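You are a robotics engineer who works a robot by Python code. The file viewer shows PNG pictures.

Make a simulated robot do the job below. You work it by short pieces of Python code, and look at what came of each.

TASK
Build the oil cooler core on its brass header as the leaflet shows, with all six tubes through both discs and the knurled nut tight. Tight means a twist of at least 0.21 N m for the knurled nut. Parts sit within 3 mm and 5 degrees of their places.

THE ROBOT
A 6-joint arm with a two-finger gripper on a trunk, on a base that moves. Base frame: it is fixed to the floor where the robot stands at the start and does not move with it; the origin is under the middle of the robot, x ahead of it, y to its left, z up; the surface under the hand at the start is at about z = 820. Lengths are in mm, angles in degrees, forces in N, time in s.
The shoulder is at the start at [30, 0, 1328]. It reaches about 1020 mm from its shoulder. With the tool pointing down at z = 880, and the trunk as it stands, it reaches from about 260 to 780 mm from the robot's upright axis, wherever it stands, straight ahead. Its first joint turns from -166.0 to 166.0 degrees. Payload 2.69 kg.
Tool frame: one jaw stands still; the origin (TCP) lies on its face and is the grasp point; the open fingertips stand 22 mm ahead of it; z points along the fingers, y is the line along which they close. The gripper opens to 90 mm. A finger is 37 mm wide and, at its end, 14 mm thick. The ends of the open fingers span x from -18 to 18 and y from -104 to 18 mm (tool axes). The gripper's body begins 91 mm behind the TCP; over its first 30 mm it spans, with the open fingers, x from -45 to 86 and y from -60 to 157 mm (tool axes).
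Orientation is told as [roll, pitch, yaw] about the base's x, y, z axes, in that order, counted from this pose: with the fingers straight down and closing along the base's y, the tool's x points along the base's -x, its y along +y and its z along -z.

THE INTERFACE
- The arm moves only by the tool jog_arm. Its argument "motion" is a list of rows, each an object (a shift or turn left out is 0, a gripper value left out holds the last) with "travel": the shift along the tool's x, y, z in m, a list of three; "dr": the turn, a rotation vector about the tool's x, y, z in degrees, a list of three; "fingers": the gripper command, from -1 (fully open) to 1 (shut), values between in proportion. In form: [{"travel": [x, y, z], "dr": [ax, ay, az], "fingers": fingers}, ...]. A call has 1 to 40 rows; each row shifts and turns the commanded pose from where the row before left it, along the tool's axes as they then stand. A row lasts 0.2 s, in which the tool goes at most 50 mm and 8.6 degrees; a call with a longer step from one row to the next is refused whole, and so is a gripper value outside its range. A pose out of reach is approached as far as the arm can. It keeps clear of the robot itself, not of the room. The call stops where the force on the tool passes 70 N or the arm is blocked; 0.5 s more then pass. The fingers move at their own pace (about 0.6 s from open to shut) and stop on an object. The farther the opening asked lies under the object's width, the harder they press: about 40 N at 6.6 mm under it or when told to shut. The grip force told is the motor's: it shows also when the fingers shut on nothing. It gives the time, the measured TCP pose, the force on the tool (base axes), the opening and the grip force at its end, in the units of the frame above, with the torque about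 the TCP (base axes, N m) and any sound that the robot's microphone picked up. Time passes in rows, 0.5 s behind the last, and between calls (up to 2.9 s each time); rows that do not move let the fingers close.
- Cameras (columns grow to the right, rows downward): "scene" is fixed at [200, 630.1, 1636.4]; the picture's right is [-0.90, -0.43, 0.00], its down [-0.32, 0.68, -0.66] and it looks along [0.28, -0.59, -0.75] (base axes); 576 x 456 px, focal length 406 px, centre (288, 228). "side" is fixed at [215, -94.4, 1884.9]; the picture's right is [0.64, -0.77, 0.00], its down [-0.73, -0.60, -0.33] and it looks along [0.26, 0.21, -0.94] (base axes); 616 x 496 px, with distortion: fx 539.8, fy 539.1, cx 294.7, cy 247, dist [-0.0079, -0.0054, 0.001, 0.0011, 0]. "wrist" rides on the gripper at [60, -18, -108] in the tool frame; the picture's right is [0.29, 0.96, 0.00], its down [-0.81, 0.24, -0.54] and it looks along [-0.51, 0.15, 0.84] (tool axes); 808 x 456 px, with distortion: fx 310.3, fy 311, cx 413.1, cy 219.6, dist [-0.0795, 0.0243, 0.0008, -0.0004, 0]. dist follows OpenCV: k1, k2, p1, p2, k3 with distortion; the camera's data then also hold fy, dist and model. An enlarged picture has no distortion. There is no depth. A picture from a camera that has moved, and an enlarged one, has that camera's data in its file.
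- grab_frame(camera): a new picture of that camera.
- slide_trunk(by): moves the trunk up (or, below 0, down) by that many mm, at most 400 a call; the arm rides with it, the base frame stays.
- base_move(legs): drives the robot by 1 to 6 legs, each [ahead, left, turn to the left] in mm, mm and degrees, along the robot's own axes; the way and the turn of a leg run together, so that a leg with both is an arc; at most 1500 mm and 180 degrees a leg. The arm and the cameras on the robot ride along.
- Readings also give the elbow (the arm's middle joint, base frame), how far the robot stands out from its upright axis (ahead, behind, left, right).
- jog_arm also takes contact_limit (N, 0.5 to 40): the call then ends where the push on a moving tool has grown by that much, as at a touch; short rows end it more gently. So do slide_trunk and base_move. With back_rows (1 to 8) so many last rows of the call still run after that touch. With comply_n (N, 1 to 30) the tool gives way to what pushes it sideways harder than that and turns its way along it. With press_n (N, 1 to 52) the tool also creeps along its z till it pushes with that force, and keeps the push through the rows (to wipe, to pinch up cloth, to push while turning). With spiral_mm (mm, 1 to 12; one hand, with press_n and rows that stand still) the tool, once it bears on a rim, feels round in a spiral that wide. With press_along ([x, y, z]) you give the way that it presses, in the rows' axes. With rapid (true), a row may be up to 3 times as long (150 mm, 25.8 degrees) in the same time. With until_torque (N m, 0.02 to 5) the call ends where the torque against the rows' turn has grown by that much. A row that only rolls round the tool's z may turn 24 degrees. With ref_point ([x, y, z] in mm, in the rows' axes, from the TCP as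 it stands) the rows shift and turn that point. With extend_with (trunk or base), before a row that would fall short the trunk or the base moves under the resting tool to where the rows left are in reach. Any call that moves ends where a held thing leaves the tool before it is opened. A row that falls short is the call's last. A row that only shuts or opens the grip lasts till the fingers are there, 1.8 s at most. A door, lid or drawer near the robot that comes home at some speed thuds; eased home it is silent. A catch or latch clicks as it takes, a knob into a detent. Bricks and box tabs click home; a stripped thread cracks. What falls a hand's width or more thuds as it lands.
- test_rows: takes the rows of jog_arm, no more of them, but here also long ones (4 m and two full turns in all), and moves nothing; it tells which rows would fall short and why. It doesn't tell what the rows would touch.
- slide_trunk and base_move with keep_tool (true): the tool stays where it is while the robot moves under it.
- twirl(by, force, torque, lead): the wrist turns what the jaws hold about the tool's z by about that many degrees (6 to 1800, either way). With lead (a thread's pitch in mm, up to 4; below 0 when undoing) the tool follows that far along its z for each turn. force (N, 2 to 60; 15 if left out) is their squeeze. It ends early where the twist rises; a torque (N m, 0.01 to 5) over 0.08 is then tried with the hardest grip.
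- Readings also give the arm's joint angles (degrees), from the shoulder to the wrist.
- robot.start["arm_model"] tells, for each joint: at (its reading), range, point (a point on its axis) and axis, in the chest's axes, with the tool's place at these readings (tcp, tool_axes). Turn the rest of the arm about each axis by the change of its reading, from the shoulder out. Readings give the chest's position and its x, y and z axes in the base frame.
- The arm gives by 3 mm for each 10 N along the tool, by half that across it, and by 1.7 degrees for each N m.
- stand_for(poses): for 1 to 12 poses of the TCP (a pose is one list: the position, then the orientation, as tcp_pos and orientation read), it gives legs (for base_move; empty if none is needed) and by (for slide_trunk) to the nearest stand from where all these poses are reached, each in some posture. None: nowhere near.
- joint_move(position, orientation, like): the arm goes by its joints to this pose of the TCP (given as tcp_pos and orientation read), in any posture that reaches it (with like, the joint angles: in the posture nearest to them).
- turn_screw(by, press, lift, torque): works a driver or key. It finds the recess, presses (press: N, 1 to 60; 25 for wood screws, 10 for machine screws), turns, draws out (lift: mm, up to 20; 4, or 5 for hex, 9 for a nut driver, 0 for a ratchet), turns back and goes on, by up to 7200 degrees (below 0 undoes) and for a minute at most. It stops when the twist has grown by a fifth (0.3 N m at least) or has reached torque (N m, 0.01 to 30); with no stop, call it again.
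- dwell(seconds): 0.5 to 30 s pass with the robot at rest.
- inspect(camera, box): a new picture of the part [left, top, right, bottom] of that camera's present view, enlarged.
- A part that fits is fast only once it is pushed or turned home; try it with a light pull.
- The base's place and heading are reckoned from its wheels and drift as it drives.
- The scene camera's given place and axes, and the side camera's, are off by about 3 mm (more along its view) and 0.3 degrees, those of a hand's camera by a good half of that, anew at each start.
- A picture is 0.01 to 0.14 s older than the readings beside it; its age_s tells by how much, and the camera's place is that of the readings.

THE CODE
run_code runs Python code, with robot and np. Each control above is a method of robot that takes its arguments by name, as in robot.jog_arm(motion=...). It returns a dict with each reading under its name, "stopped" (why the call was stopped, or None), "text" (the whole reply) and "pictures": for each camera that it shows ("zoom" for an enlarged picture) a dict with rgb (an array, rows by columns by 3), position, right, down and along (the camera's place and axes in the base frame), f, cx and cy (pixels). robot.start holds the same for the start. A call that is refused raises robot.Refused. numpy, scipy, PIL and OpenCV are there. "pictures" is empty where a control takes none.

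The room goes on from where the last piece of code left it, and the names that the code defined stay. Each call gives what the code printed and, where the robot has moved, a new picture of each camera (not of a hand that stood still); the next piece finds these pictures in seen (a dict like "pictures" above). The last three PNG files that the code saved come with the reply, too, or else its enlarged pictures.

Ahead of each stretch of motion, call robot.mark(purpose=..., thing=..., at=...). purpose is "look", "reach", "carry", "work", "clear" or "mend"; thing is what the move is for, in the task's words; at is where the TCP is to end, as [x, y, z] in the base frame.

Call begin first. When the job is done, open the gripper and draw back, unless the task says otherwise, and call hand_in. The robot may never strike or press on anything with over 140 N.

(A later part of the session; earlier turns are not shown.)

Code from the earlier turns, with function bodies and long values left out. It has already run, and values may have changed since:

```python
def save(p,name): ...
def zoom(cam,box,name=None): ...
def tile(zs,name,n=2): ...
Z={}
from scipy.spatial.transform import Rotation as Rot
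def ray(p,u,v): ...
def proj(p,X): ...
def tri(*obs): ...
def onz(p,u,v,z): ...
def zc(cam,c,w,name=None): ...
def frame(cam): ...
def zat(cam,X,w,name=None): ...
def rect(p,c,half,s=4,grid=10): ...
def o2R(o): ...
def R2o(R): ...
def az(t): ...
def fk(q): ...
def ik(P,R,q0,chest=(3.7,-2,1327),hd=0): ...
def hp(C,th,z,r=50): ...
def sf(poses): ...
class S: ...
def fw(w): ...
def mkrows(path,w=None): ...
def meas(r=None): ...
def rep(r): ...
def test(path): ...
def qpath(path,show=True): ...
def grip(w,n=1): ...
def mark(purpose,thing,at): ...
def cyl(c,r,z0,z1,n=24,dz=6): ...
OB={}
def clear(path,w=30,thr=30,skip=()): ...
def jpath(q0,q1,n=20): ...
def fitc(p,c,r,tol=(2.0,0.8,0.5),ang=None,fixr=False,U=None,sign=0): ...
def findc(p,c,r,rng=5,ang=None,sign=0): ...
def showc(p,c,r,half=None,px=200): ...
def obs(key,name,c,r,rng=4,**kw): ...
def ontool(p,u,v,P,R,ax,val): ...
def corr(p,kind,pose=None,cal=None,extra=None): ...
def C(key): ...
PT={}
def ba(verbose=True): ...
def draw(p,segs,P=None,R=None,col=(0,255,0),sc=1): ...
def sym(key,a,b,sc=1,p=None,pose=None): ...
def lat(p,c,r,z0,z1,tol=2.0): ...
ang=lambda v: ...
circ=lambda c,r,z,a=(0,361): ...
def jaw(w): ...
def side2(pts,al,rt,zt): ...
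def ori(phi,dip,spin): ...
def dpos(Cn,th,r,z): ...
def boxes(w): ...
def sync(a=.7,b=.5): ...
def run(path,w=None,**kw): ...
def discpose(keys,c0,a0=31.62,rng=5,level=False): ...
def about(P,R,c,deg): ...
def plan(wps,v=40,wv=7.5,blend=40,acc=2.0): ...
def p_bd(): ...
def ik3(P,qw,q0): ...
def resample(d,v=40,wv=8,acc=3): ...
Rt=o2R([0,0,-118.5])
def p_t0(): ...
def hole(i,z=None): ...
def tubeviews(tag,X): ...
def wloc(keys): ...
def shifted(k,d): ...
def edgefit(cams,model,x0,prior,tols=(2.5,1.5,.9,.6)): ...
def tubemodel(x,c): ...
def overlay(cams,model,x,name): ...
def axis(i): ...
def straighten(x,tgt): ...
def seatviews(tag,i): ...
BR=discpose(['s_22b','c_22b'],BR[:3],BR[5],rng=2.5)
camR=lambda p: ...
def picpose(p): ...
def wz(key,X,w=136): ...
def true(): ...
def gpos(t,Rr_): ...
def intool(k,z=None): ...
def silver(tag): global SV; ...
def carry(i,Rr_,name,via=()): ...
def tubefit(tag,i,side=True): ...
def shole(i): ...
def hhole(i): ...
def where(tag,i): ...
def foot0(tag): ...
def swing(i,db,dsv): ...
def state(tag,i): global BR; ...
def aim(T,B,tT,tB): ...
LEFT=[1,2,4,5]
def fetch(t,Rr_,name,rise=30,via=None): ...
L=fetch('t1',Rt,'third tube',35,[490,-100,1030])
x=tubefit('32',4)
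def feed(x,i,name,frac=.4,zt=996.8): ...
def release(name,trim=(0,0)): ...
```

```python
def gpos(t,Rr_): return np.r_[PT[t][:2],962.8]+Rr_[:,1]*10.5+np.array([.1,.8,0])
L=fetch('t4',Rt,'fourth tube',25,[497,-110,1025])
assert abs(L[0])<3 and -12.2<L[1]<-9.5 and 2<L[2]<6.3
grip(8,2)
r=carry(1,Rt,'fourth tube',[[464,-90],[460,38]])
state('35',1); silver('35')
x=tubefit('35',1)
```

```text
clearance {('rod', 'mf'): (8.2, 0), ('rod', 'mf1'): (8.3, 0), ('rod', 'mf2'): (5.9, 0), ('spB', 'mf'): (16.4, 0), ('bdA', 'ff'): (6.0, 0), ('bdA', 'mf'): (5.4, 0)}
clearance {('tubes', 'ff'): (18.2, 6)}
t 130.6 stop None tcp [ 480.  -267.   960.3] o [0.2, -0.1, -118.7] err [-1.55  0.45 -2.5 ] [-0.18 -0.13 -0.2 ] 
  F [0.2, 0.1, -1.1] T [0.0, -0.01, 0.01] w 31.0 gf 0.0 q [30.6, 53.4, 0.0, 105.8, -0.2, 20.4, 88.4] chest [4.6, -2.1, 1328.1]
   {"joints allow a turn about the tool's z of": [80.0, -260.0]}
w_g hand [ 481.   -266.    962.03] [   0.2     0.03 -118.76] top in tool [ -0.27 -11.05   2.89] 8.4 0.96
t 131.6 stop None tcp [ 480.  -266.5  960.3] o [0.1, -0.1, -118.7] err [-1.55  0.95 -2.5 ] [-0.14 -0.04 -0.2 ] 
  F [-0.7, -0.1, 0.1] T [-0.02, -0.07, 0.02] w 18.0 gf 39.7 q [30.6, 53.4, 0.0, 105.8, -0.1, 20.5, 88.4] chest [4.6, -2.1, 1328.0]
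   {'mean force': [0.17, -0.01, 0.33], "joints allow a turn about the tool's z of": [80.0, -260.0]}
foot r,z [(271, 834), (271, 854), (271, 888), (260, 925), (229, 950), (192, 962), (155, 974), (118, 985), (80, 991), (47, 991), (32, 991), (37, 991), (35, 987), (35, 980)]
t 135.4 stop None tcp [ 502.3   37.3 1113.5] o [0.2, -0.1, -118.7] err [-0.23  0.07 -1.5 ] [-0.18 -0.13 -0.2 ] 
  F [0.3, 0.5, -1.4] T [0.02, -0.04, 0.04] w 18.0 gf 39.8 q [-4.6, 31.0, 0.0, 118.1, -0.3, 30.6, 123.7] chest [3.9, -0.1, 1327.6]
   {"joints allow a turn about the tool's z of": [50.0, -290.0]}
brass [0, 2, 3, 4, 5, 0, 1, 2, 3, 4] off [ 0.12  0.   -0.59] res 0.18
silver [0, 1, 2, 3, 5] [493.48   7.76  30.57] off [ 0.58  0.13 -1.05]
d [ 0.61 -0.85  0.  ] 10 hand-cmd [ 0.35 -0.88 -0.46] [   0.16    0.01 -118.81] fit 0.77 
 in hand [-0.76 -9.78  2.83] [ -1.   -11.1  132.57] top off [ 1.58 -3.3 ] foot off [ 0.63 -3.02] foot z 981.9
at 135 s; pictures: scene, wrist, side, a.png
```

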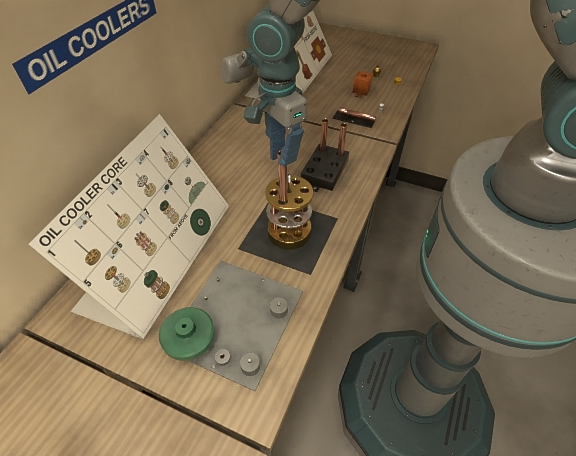

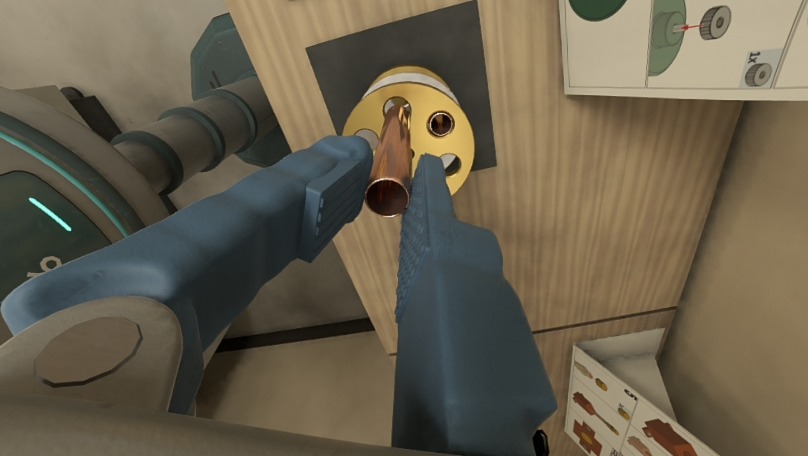

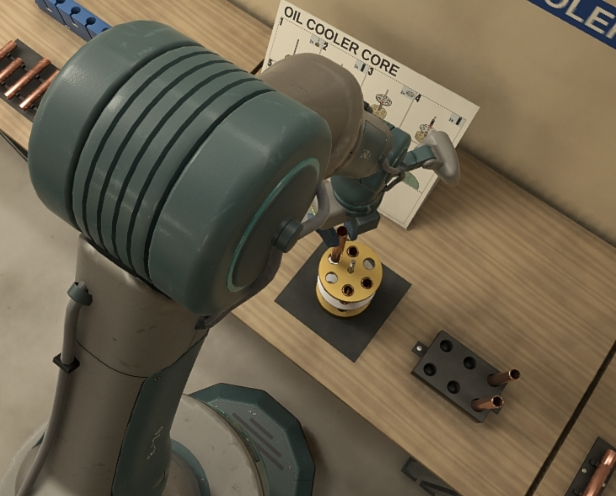

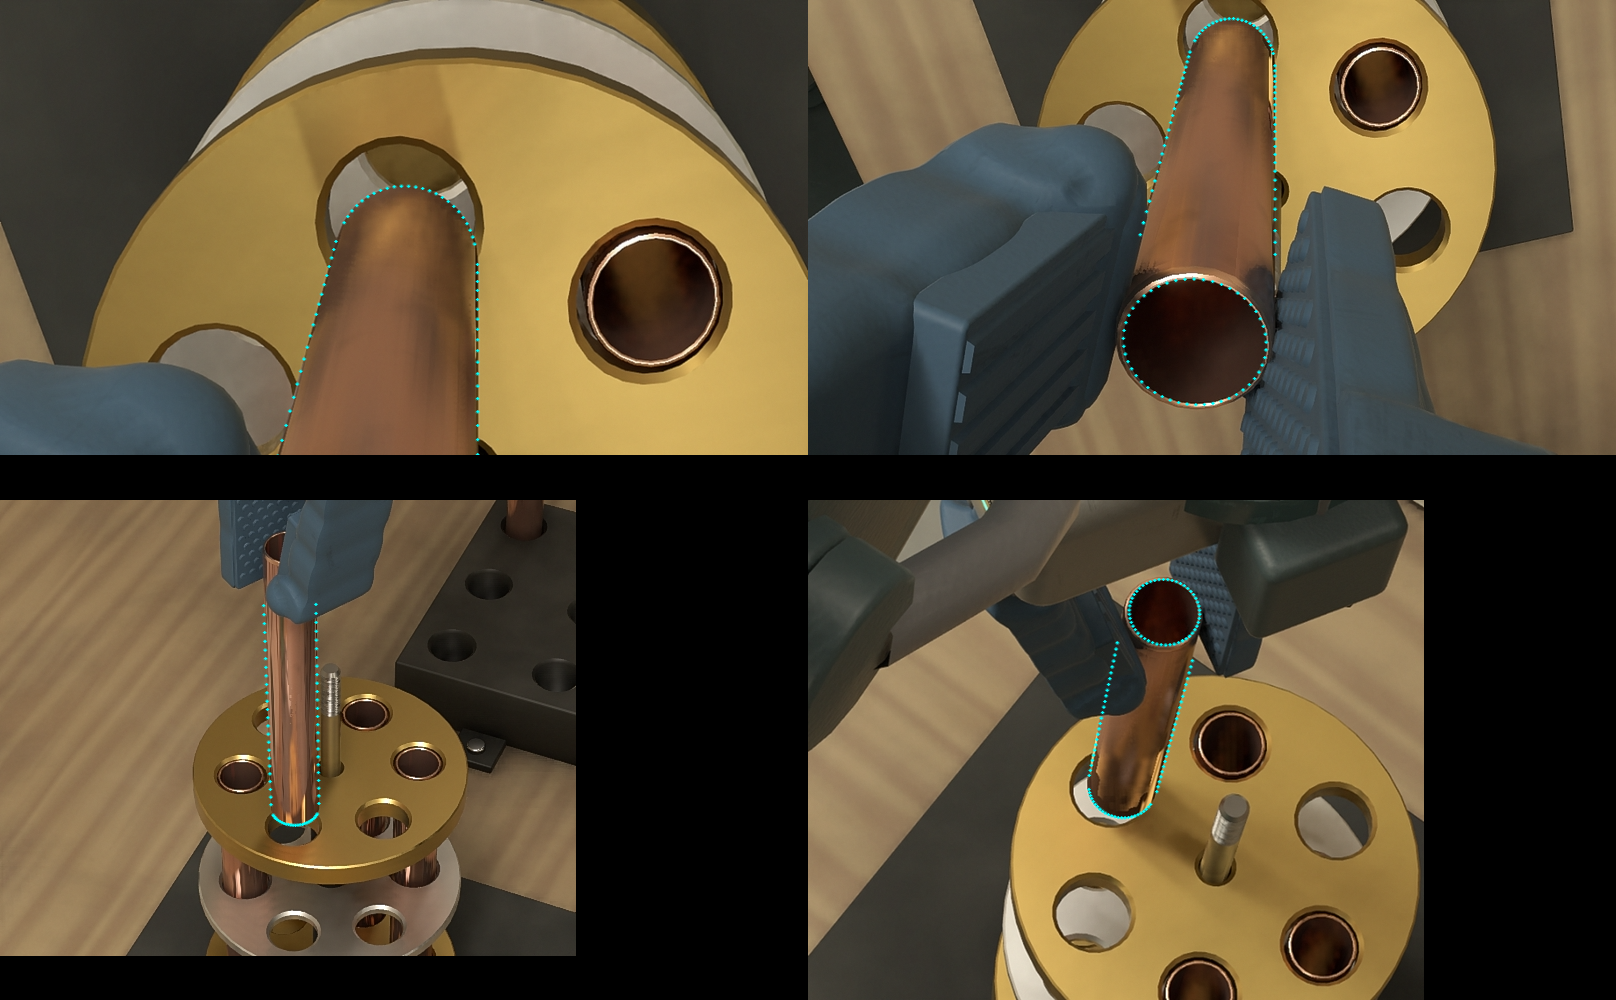

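```python
def feed(x,i,name,frac=.4,zt=996.8,drift=(0,0),bias=(0,0)):
    P,R=true(); T=x[:3]; B=np.array([x[3],x[4],x[2]-x[5]]); a=(T-B)/np.linalg.norm(T-B); dr=np.array(drift)
    yv=R[:,1]; xv=R[:,0]
    lean=np.r_[xv[:2]*(a[:2]@xv[:2])+yv[:2]*(-R[:2,2]@yv[:2]+frac*(a@yv)),1]
    M=Rot.from_rotvec(np.cross(lean/np.linalg.norm(lean),[0,0,1])).as_matrix(); R1=M@S.R
    at=lambda xy,z: np.r_[xy,z]+M@(S.P-B)
    dT=M@(T-B); e=hhole(i)+yv[:2]*.5-dT[:2]+np.array(bias)
    W=[at(hole(i)[:2]-dr*.3,977),at(hole(i)[:2]-dr*.4,969),at(shole(i)-dr*.8,917),at(shole(i)-dr*.8,908),at(e-dr,0)]; W[-1][2]=zt
    path=[(W[0],R1),(W[1],R1)]+[(W[1]+(W[2]-W[1])*u,R1) for u in np.linspace(0,1,6)[1:]]+[(W[3],R1)]+[(W[3]+(W[4]-W[3])*u,R1) for u in np.linspace(0,1,6)[1:]]
    mark('carry',name,W[-1]); return run(path,contact_limit=7)
def where(tag,i,d0=(1.3,-.8,0)):
    P,R=true(); wz('w'+tag,P+R@[0,-10,15],240); wz('w'+tag+'b',BR[:3],330); state(tag,i); silver(tag)
    d,ds=wloc(['w'+tag,'w'+tag+'b']); print('ds',ds[:,:2].tolist() if False else np.round(ds,1).tolist())
    if not np.isfinite(d).all() or np.linalg.norm(d-d0)>1.2: print('d doubtful',d); d=np.array(d0)
    h=np.r_[hhole(i),0]; intool('w'+tag); F=P+d+R@S.Bt
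    print('d',d,'hand-cmd',P+d-S.P,'\n top',P+d+R@S.Tt-h,'foot',F-h,'brass',hole(i)[:2]-h[:2],'silver',shole(i)-h[:2])
    Z['c_'+tag+'f']=zat('scene',F,45)
    tile([Z['w'+tag],Z['c_'+tag+'m'],draw(C('c_'+tag+'f'),[circ(h,9.3,F[2],(20,215))])],'b.png',3)
r=feed(x,1,'fourth tube',.3,drift=(-.25,.3),bias=(-.3,0))
where('36',1)
```

```text
t 140.6 stop None tcp [500.9  42.1 995.6] o [0.3, -0.2, -118.7] err [ 0.06  2.13 -1.2 ] [-0.4  -0.11 -0.2 ] 
  F [0.9, -0.1, -1.5] T [-0.14, -0.08, -0.03] w 18.0 gf 40.6 q [-5.2, 45.9, 0.0, 116.8, -1.2, 16.9, 125.1] chest [3.9, 1.1, 1328.4]
   {"joints allow a turn about the tool's z of": [50.0, -290.0]}
brass [2, 3, 4, 5, 2, 3] off [-0.03  0.58 -1.05] res 0.08
silver [0, 1, 2, 3, 4, 5] [492.77   7.6   29.59] off [-0.13 -0.03 -2.03]
ds [[0.9, -2.0, 0.0], [0.5, -1.9, 0.0], [0.4, -2.2, 0.0], [0.8, -2.0, 0.0], [0.5, -1.9, 0.0], [0.5, -2.2, 0.0]]
d doubtful [ 0.54 -2.02  0.  ]
w36 hand [501.58  41.92 995.9 ] [   0.25   -0.12 -118.83] top in tool [-1.61 -9.75  4.51] 8.54 1.0
d [ 1.3 -0.8  0. ] hand-cmd [ 2.04  1.15 -0.9 ] 
 top [  2.08   1.48 993.03] foot [  1.17   1.4  863.29] brass [0.63 0.6 ] silver [ 1.15 -0.02]
at 141 s; pictures: scene, wrist, side
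```

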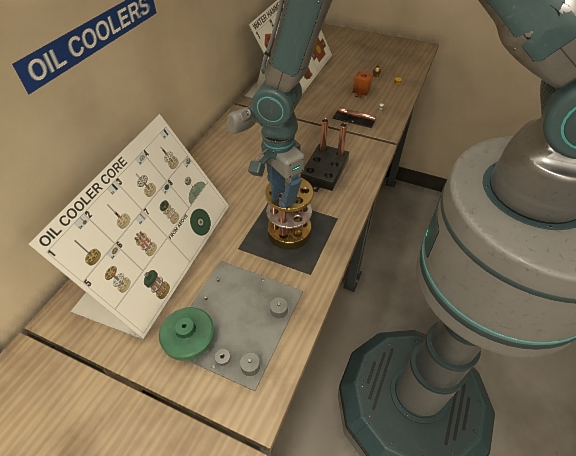

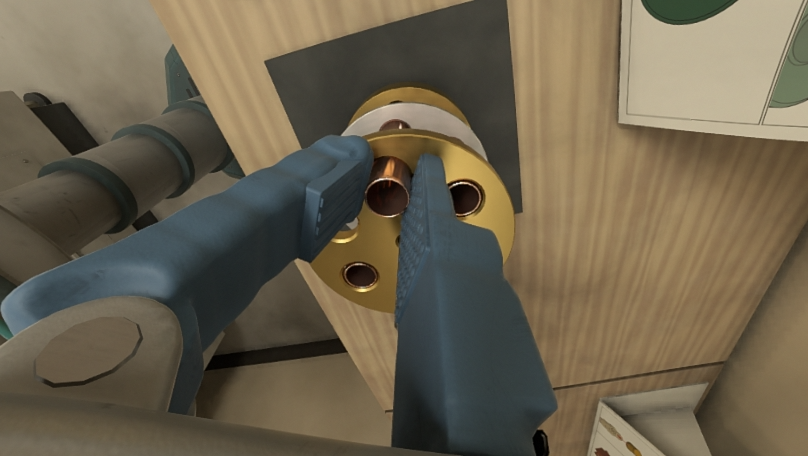

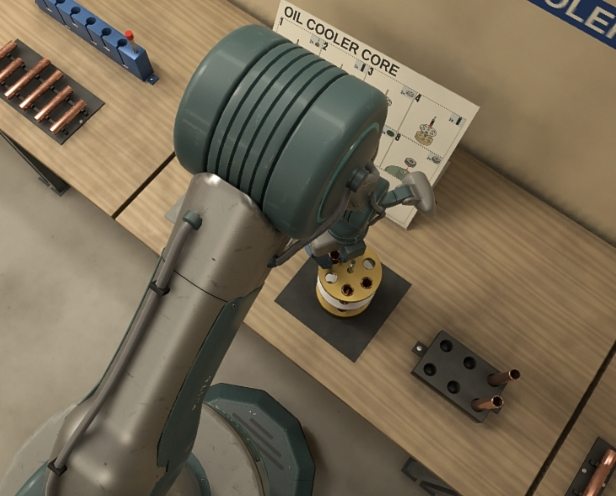

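```python
h=np.r_[hhole(1),863.3]; p=C('c_36f')
print(fitc(p,findc(p,h,9.3,3,ang=(50,190)),9.3,(.6,.4),ang=(50,190),fixr=True)[0]-h)
tile([Z['c_36m'],draw(p,[circ(h,9.3,863.3,(20,215))])],'b.png')
```

```text
[0.9  0.14 0.  ]
at 141 s; pictures: b.png
```

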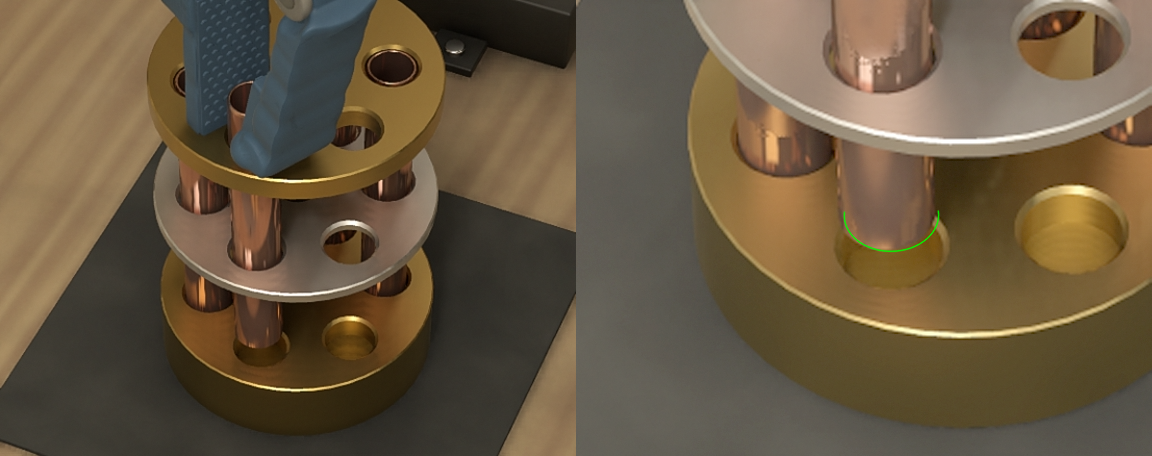

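```python
release('fourth tube',(-1.4,0.1))
seatviews('37',1); state('37',1); silver('37')
```

```text
t 141.6 stop None tcp [498.9  41.1 995.4] o [0.1, 0.1, -118.7] err [-0.54  1.03 -1.4 ] [-0.04 -0.08 -0.2 ] 
  F [-0.8, 0.7, 1.4] T [0.03, -0.01, 0.03] w 26.9 gf 0.0 q [-5.0, 45.8, 0.0, 117.1, -0.1, 16.7, 123.7] chest [3.6, 1.2, 1328.5]
   {'mean force': [0.46, -0.53, 0.46], "joints allow a turn about the tool's z of": [50.0, -290.0]}
brass [1, 2, 3, 4, 5, 3] off [-0.27  0.34  0.93] res 0.12
silver [0, 1, 2, 3] [493.19   7.89  32.24] off [0.29 0.26 0.62]
at 142 s; pictures: scene, wrist, side, b.png
```

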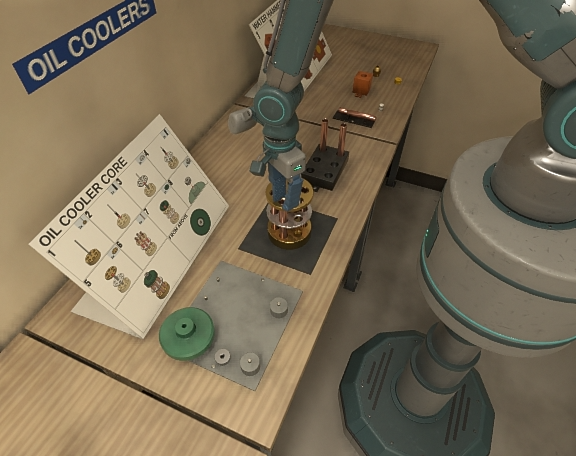

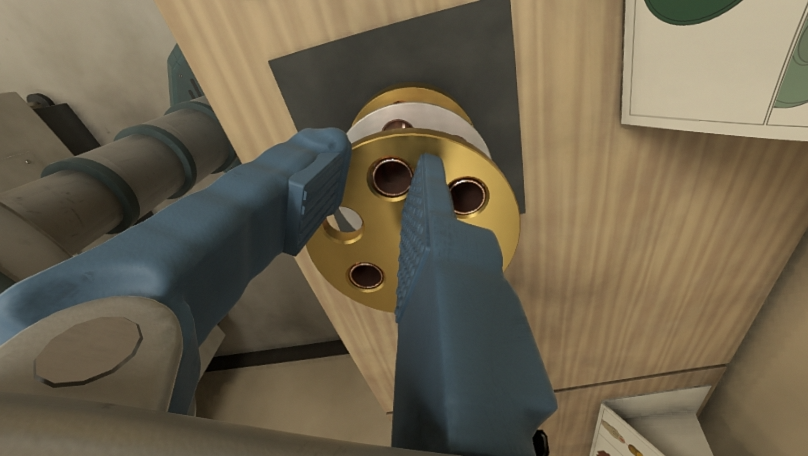

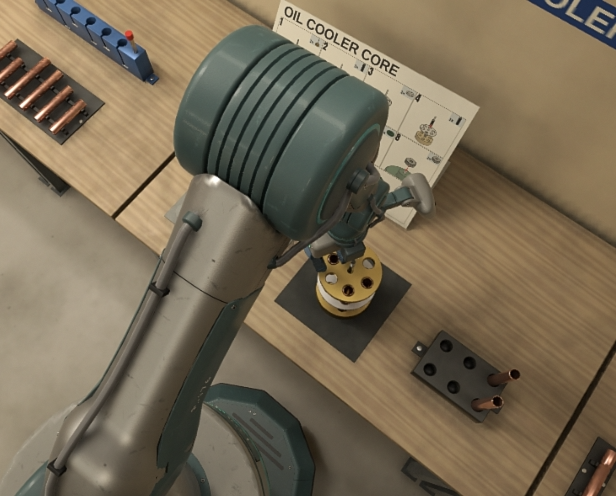

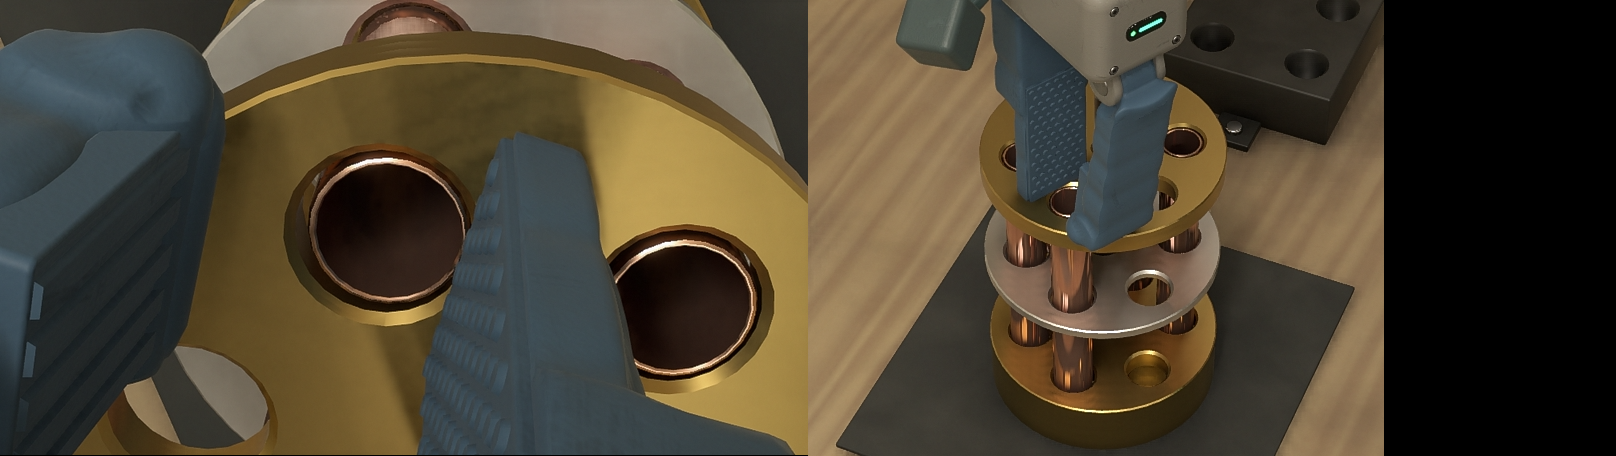

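```python
Ru=o2R([0,0,-58.5])
L=fetch('t5',Ru,'fifth tube',76,[494,-80,1066])
assert abs(L[0])<3.5 and -12.4<L[1]<-9.5 and 2<L[2]<6.3
grip(8,2)
r=carry(5,Ru,'fifth tube',[[520,-100]])
state('38',5); silver('38')
x=tubefit('38',5)
```

```text
clearance {('rod', 'ff'): (9.1, 0), ('rod', 'ff2'): (5.6, 0), ('spB', 'ff'): (17.8, 0), ('bdA', 'ff'): (7.9, 0), ('bdA', 'mf'): (5.2, 0)}
clearance {('rod', 'ff'): (19.3, 0), ('rod', 'mf'): (19.4, 1), ('tubes', 'ff'): (11.2, 12)}
t 146.0 stop None tcp [ 483.4 -308.9  962.7] o [0.0, -0.2, -58.4] err [ 0.7   0.11 -0.1 ] [-0.17 -0.1   0.1 ] 
  F [0.1, 0.2, 0.2] T [0.0, 0.01, 0.02] w 30.8 gf 0.1 q [34.2, 55.0, 0.0, 100.9, -0.4, 23.8, 24.5] chest [3.8, -1.9, 1327.8]
   {"joints allow a turn about the tool's z of": [150.0, -190.0]}
w_g hand [ 483.45 -308.57  964.2 ] [ -0.15  -0.04 -58.41] top in tool [  0.28 -12.2    5.13] 8.5 0.99
t 146.9 stop None tcp [ 483.2 -309.3  962.2] o [0.1, -0.1, -58.4] err [ 0.5  -0.29 -0.6 ] [-0.03 -0.14  0.1 ] 
  F [-0.4, 0.7, 0.0] T [0.03, -0.05, -0.04] w 17.8 gf 40.2 q [34.3, 55.0, 0.0, 100.9, -0.1, 23.8, 24.2] chest [3.9, -2.0, 1327.7]
   {'mean force': [-0.03, -0.05, 0.18], "joints allow a turn about the tool's z of": [150.0, -190.0]}
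foot r,z [(323, 834), (323, 853), (323, 885), (314, 922), (285, 946), (249, 956), (213, 965), (177, 974), (142, 983), (106, 989), (72, 991), (46, 991), (37, 986), (37, 980)]
t 150.2 stop None tcp [ 534.4   -2.  1112. ] o [0.0, -0.1, -58.4] err [-0.74  1.04 -3.  ] [-0.09 -0.05  0.1 ] 
  F [0.4, 0.5, -0.8] T [0.02, -0.03, -0.02] w 17.8 gf 39.7 q [0.1, 34.0, 0.0, 112.2, -0.3, 33.6, 58.7] chest [4.6, -0.9, 1327.5]
   {"joints allow a turn about the tool's z of": [110.0, -230.0]}
brass [3, 4, 5, 0, 1, 2, 3, 5] off [0.02 0.14 0.84] res 0.11
silver [0, 1, 2, 3] [493.26   7.87  32.3 ] off [0.36 0.24 0.68]
d [ 0.53 -0.13  0.  ] 9 hand-cmd [ 0.7   1.55 -1.14] [ -0.16  -0.11 -58.38] fit 0.74 
 in hand [ 0.77 -9.89  3.91] [  2.4  -12.8  131.56] top off [2.12 2.88] foot off [-1.41  2.35] foot z 982.3
at 150 s; pictures: scene, wrist, side, a.png
```

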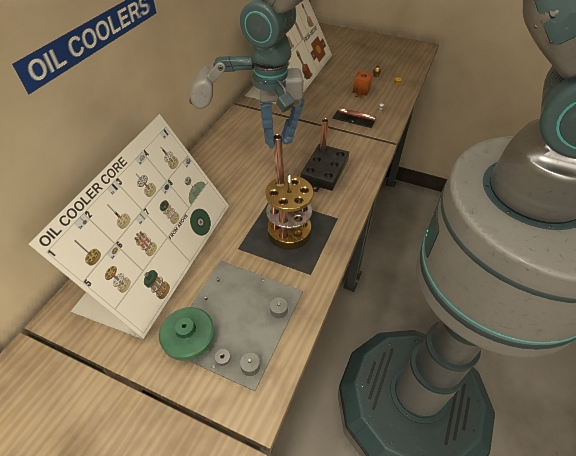

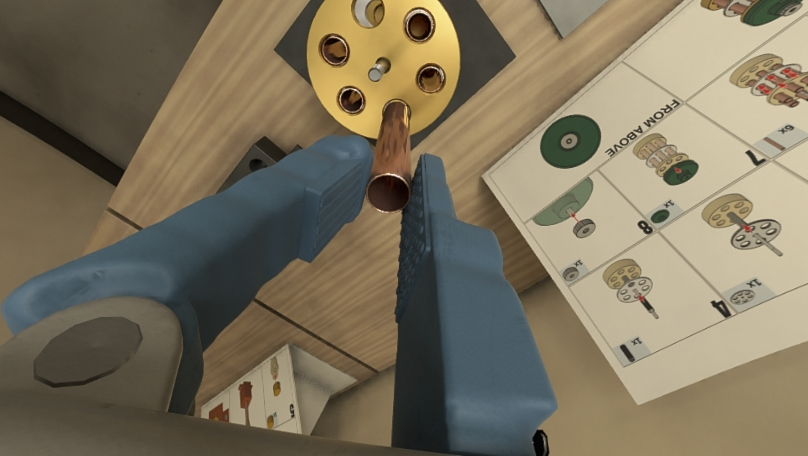

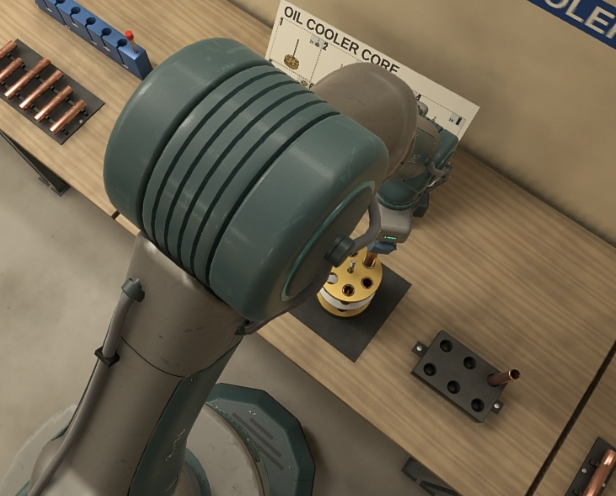

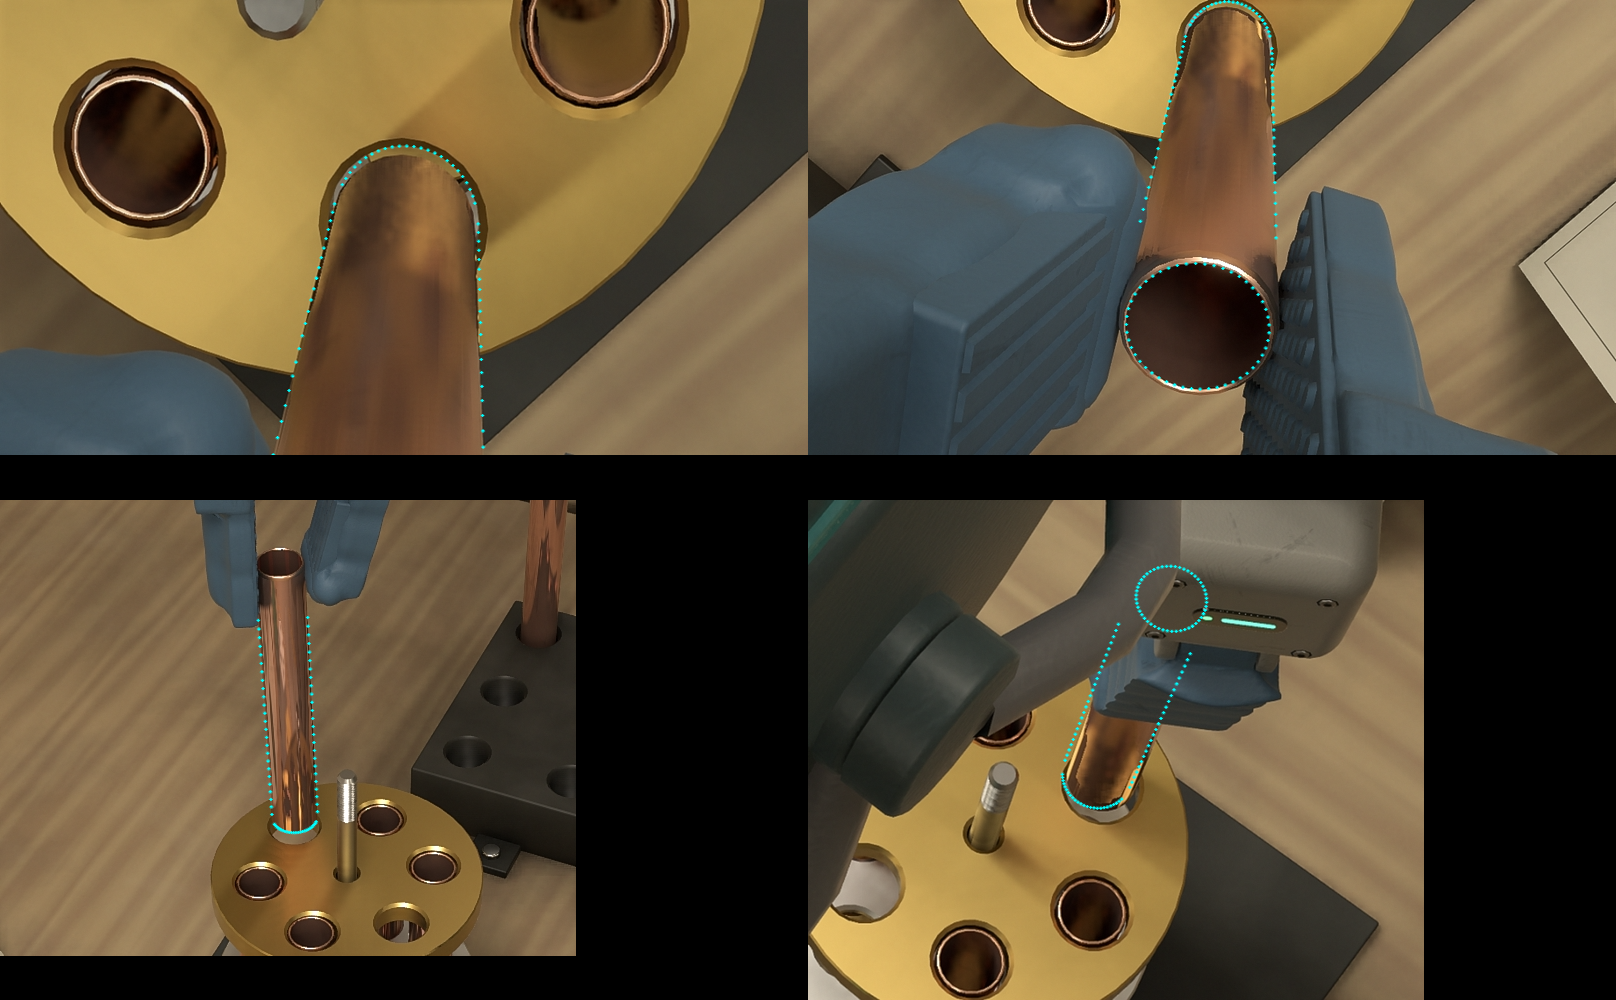

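```python
def refit(tag,i,uv,side=True):
    P,R=true(); d,ds=wloc(['w'+tag,'w'+tag+'t','w'+tag+'d']); cw=shifted('w'+tag+'t',d); cb=shifted('w'+tag,d); cs=C('c_'+tag)
    T=fitc(cw,findc(cw,P+d+R@[0,-10,4.6],8.45,3,sign=1),8.45,(.6,.4),sign=1)[0]
    B0=onz(cb,*uv,T[2]-129.75); m=lambda y,c:tubemodel(np.r_[y,129.75],c)
    cams=[cb,cw,cs]+([C('s_'+tag)] if side else [])
    y,q=edgefit(cams,m,[*T,*B0[:2]],np.full(5,.02),(.9,.6,.5)); x=np.r_[y,129.75]; overlay([cb,cw,cs,C('s_'+tag)],tubemodel,x,'a.png')
    S.Tt=(x[:3]-P-d)@R; S.Bt=(np.r_[x[3:5],x[2]-x[5]]-P-d)@R; X=hole(i)
    print('fit',round(q,2),'in hand',S.Tt,S.Bt,'top off',x[:2]-X[:2],'foot off',x[3:5]-X[:2],'foot z',round(x[2]-x[5],1)); return x
x=refit('38',5,(401,225))
```

```text
fit 0.79 in hand [ 1.13 -9.89  3.19] [  0.9  -12.83 132.95] top off [1.93 3.19] foot off [-0.65  1.05] foot z 980.9
at 150 s; pictures: a.png
```

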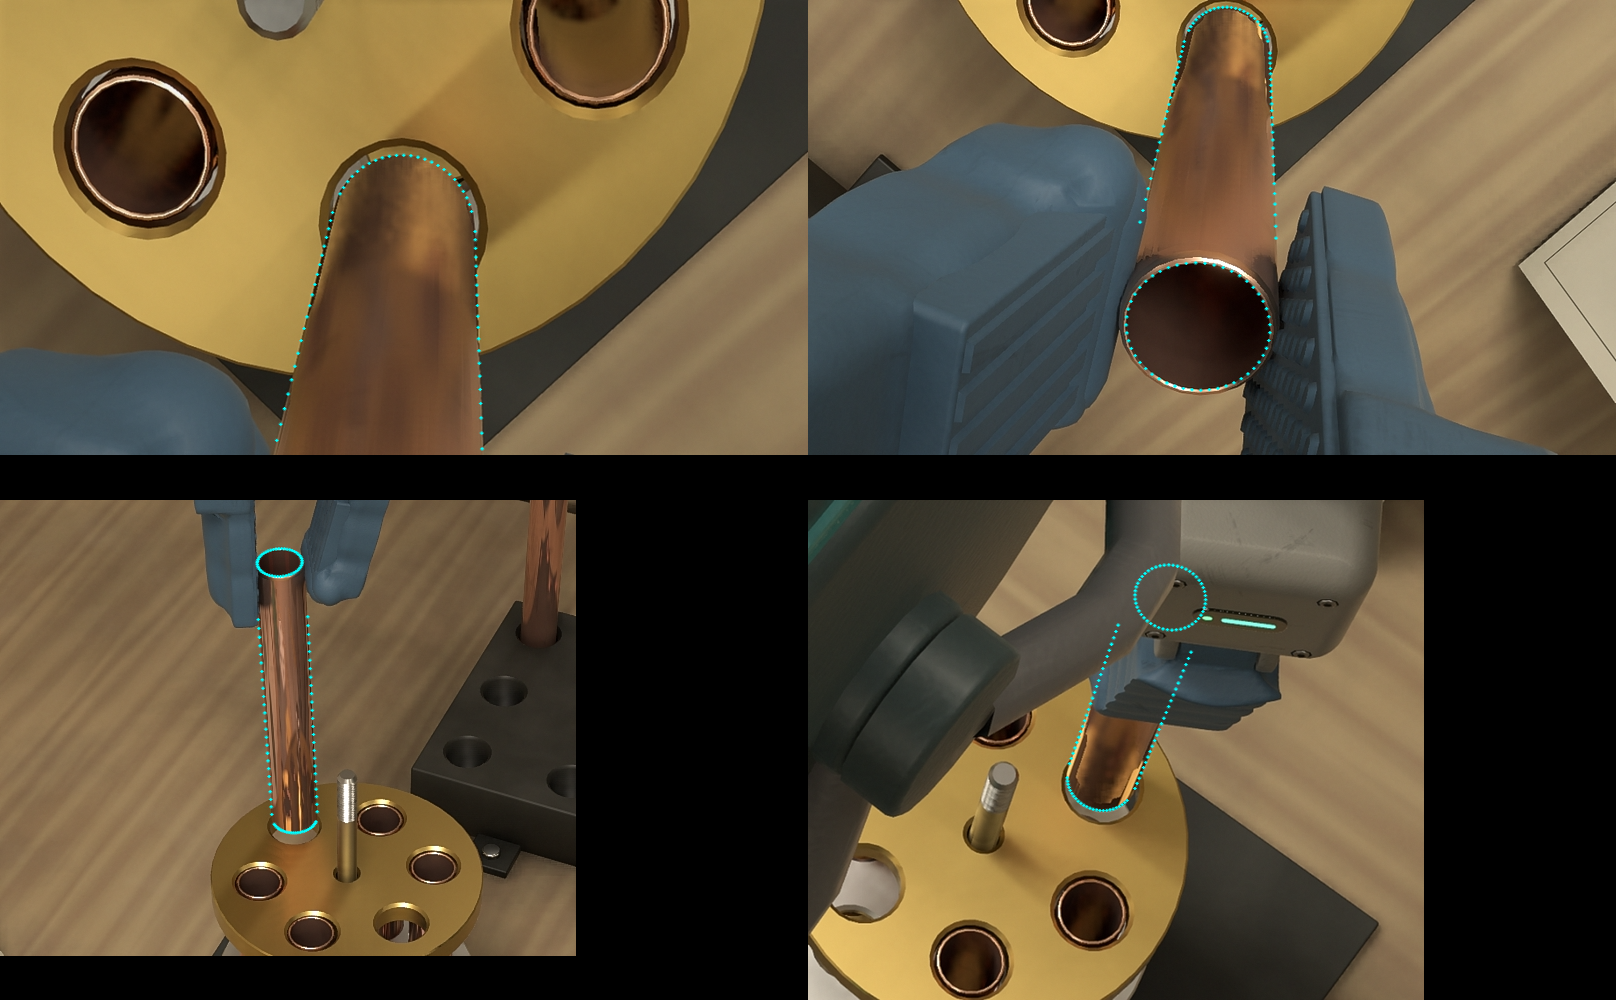

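```python
def where(tag,i,d0=(1.0,-.8,0)):
    P,R=true(); wz('w'+tag,P+R@[0,-10,15],240); wz('w'+tag+'b',BR[:3],330); state(tag,i); silver(tag)
    d,ds=wloc(['w'+tag,'w'+tag+'b']); print('ds',np.round(ds,1).tolist())
    if not np.isfinite(d).all() or np.linalg.norm(d-d0)>2.2: print('d doubtful',d); d=np.array(d0)
    h=np.r_[hhole(i),0]; intool('w'+tag); F=P+d+R@S.Bt
    print('d',d,'hand-cmd',P+d-S.P,'\n top',P+d+R@S.Tt-h,'foot',F-h,'brass',hole(i)[:2]-h[:2],'silver',shole(i)-h[:2])
    Z['c_'+tag+'f']=zat('scene',F,45)
    tile([Z['w'+tag],Z['c_'+tag+'m'],draw(C('c_'+tag+'f'),[circ(h,9.3,F[2],(20,215))])],'where.png',2)
r=feed(x,5,'fifth tube',.42,drift=(-.2,-1.3))
where('39',5)
```

```text
t 155.3 stop None tcp [534.2  -2.  995.2] o [0.7, 0.2, -58.4] err [ 0.67  3.31 -1.6 ] [-0.01  0.    0.1 ] 
  F [1.5, -0.4, 1.1] T [0.01, -0.06, -0.01] w 17.8 gf 39.9 q [0.6, 47.7, 0.0, 111.4, 1.5, 20.1, 56.5] chest [5.1, -0.9, 1327.5]
   {"joints allow a turn about the tool's z of": [110.0, -230.0]}
brass [2, 3, 4, 0, 2, 3, 4] off [0.09 0.33 4.26] res 0.21
silver [0, 1, 2, 3, 4] [493.18   8.    33.53] off [0.28 0.37 1.91]
ds [[1.0, -0.6, 0.0], [1.3, -0.3, 0.0], [1.2, -0.3, 0.0], [1.0, -0.2, 0.0], [0.9, -0.5, 0.0], [0.9, -0.7, 0.0]]
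w39 hand [533.67  -2.48 996.2 ] [  0.74   0.23 -58.45] top in tool [ 0.52 -9.79  4.51] 8.51 0.98
d [ 0.96 -0.44  0.  ] hand-cmd [ 1.09  2.39 -0.6 ] 
 top [  1.01   2.41 992.88] foot [ -0.22   2.   863.09] brass [1.27 2.74] silver [0.84 1.44]
at 155 s; pictures: scene, wrist, side, where.png
```

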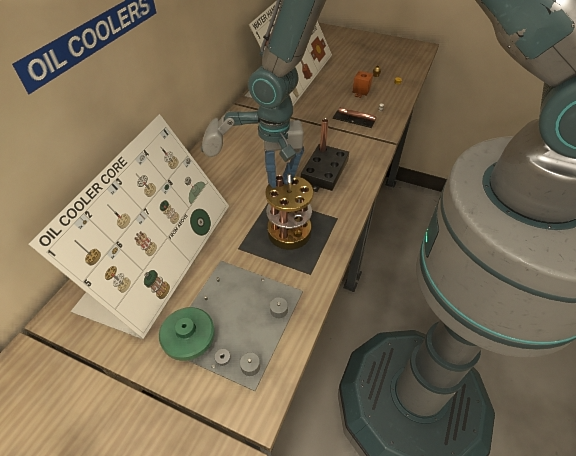

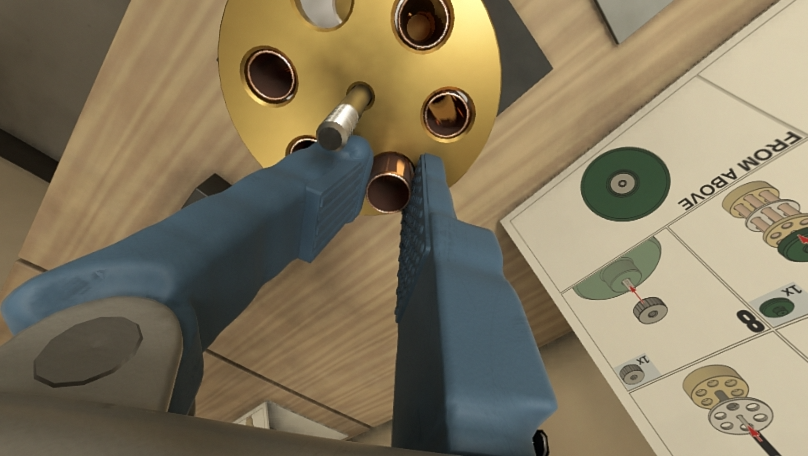

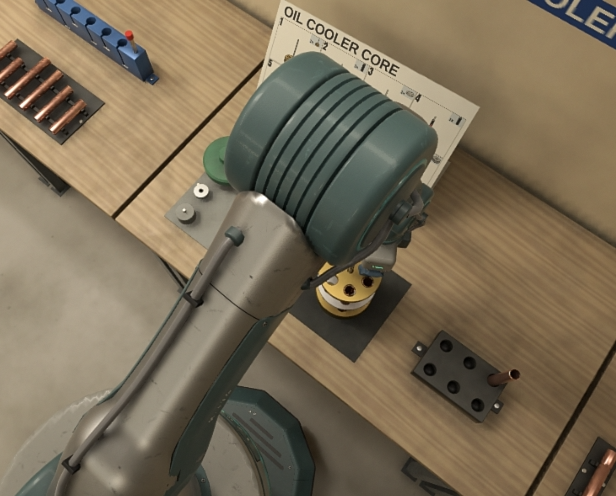

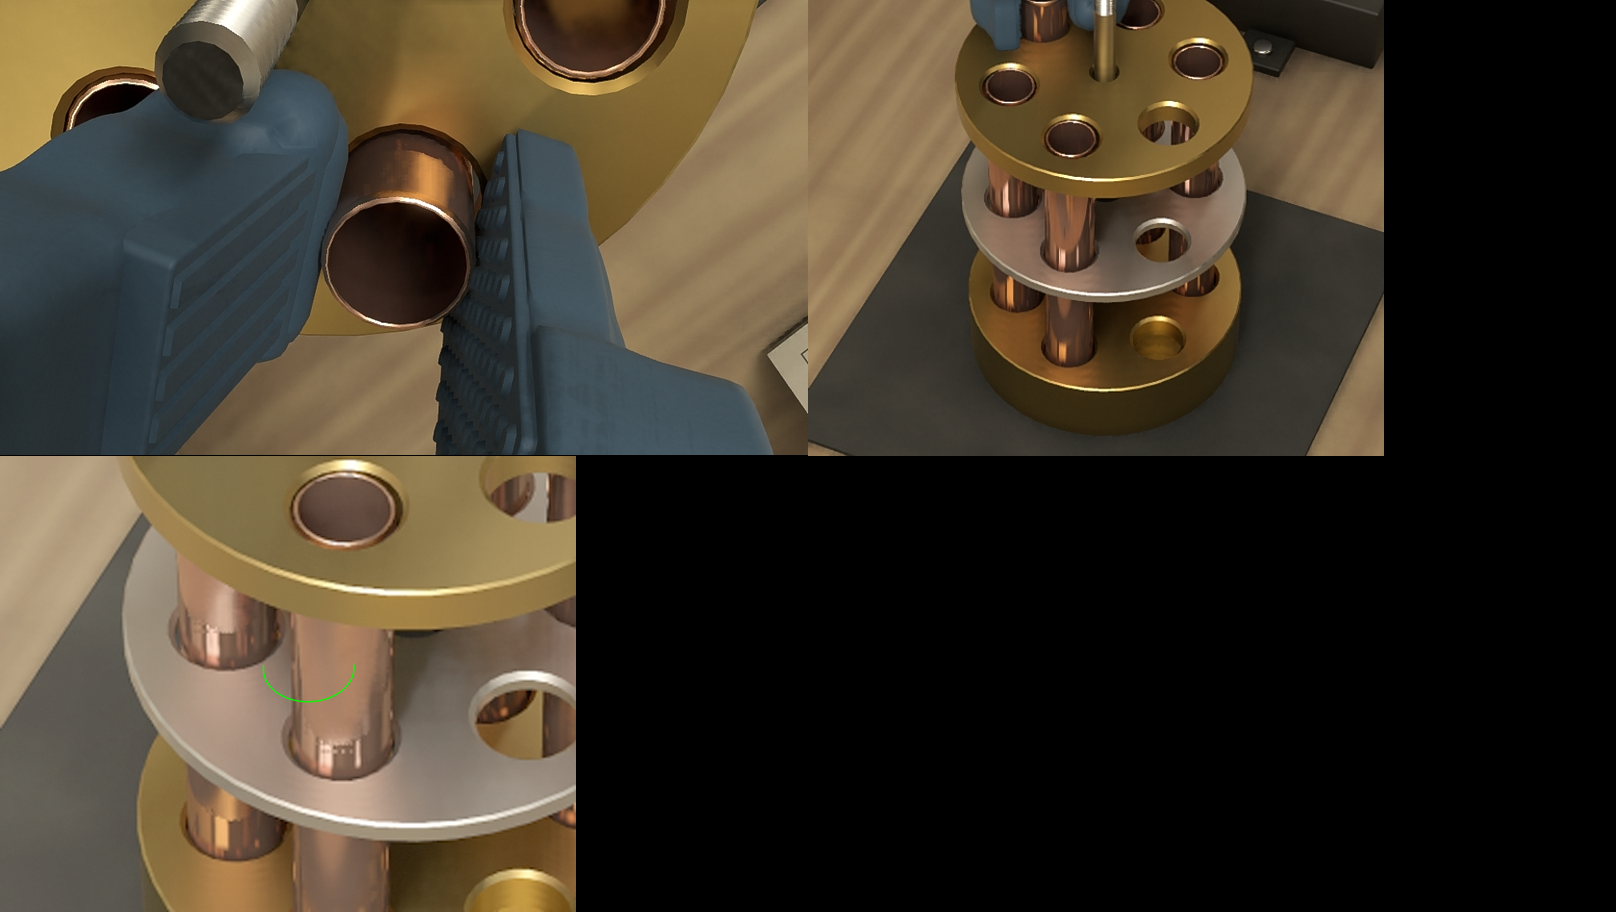

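```python
P1=S.P+[-.8,-2.2,0]; mark('carry','fifth tube',P1)
r=run([((S.P+P1)/2,S.R),(P1,S.R)])
where('40',5)
```

```text
t 156.1 stop None tcp [533.6  -5.2 995.9] o [0.8, 0.3, -58.5] err [ 0.87  2.31 -0.9 ] [ 0.12 -0.03 -0.  ] 
  F [0.5, 0.8, 1.0] T [0.09, -0.01, -0.06] w 17.8 gf 40.3 q [1.0, 47.7, 0.0, 111.5, 2.1, 20.1, 55.6] chest [4.9, -0.8, 1327.6]
   {"joints allow a turn about the tool's z of": [110.0, -230.0]}
brass [3, 4, 2, 3] off [-0.19 -0.49  1.63] res 0.24
silver [0, 1, 2, 3, 4] [493.2    7.57  31.52] off [ 0.3  -0.06 -0.1 ]
ds [[1.3, 0.1, 0.0], [1.5, 0.2, 0.0], [1.5, 0.3, 0.0], [1.4, 0.4, 0.0], [1.2, 0.2, 0.0], [1.4, 0.0, 0.0]]
w40 hand [532.52  -5.56 996.51] [  0.78   0.42 -58.49] top in tool [ 0.52 -9.79  4.51] 8.5 0.98
d [1.4  0.19 0.  ] hand-cmd [ 1.19  2.15 -0.29] 
 top [  0.3   -0.02 993.19] foot [ -1.08  -0.01 863.41] brass [0.29 0.42] silver [ 0.27 -0.11]
at 156 s; pictures: scene, wrist, side, where.png
```

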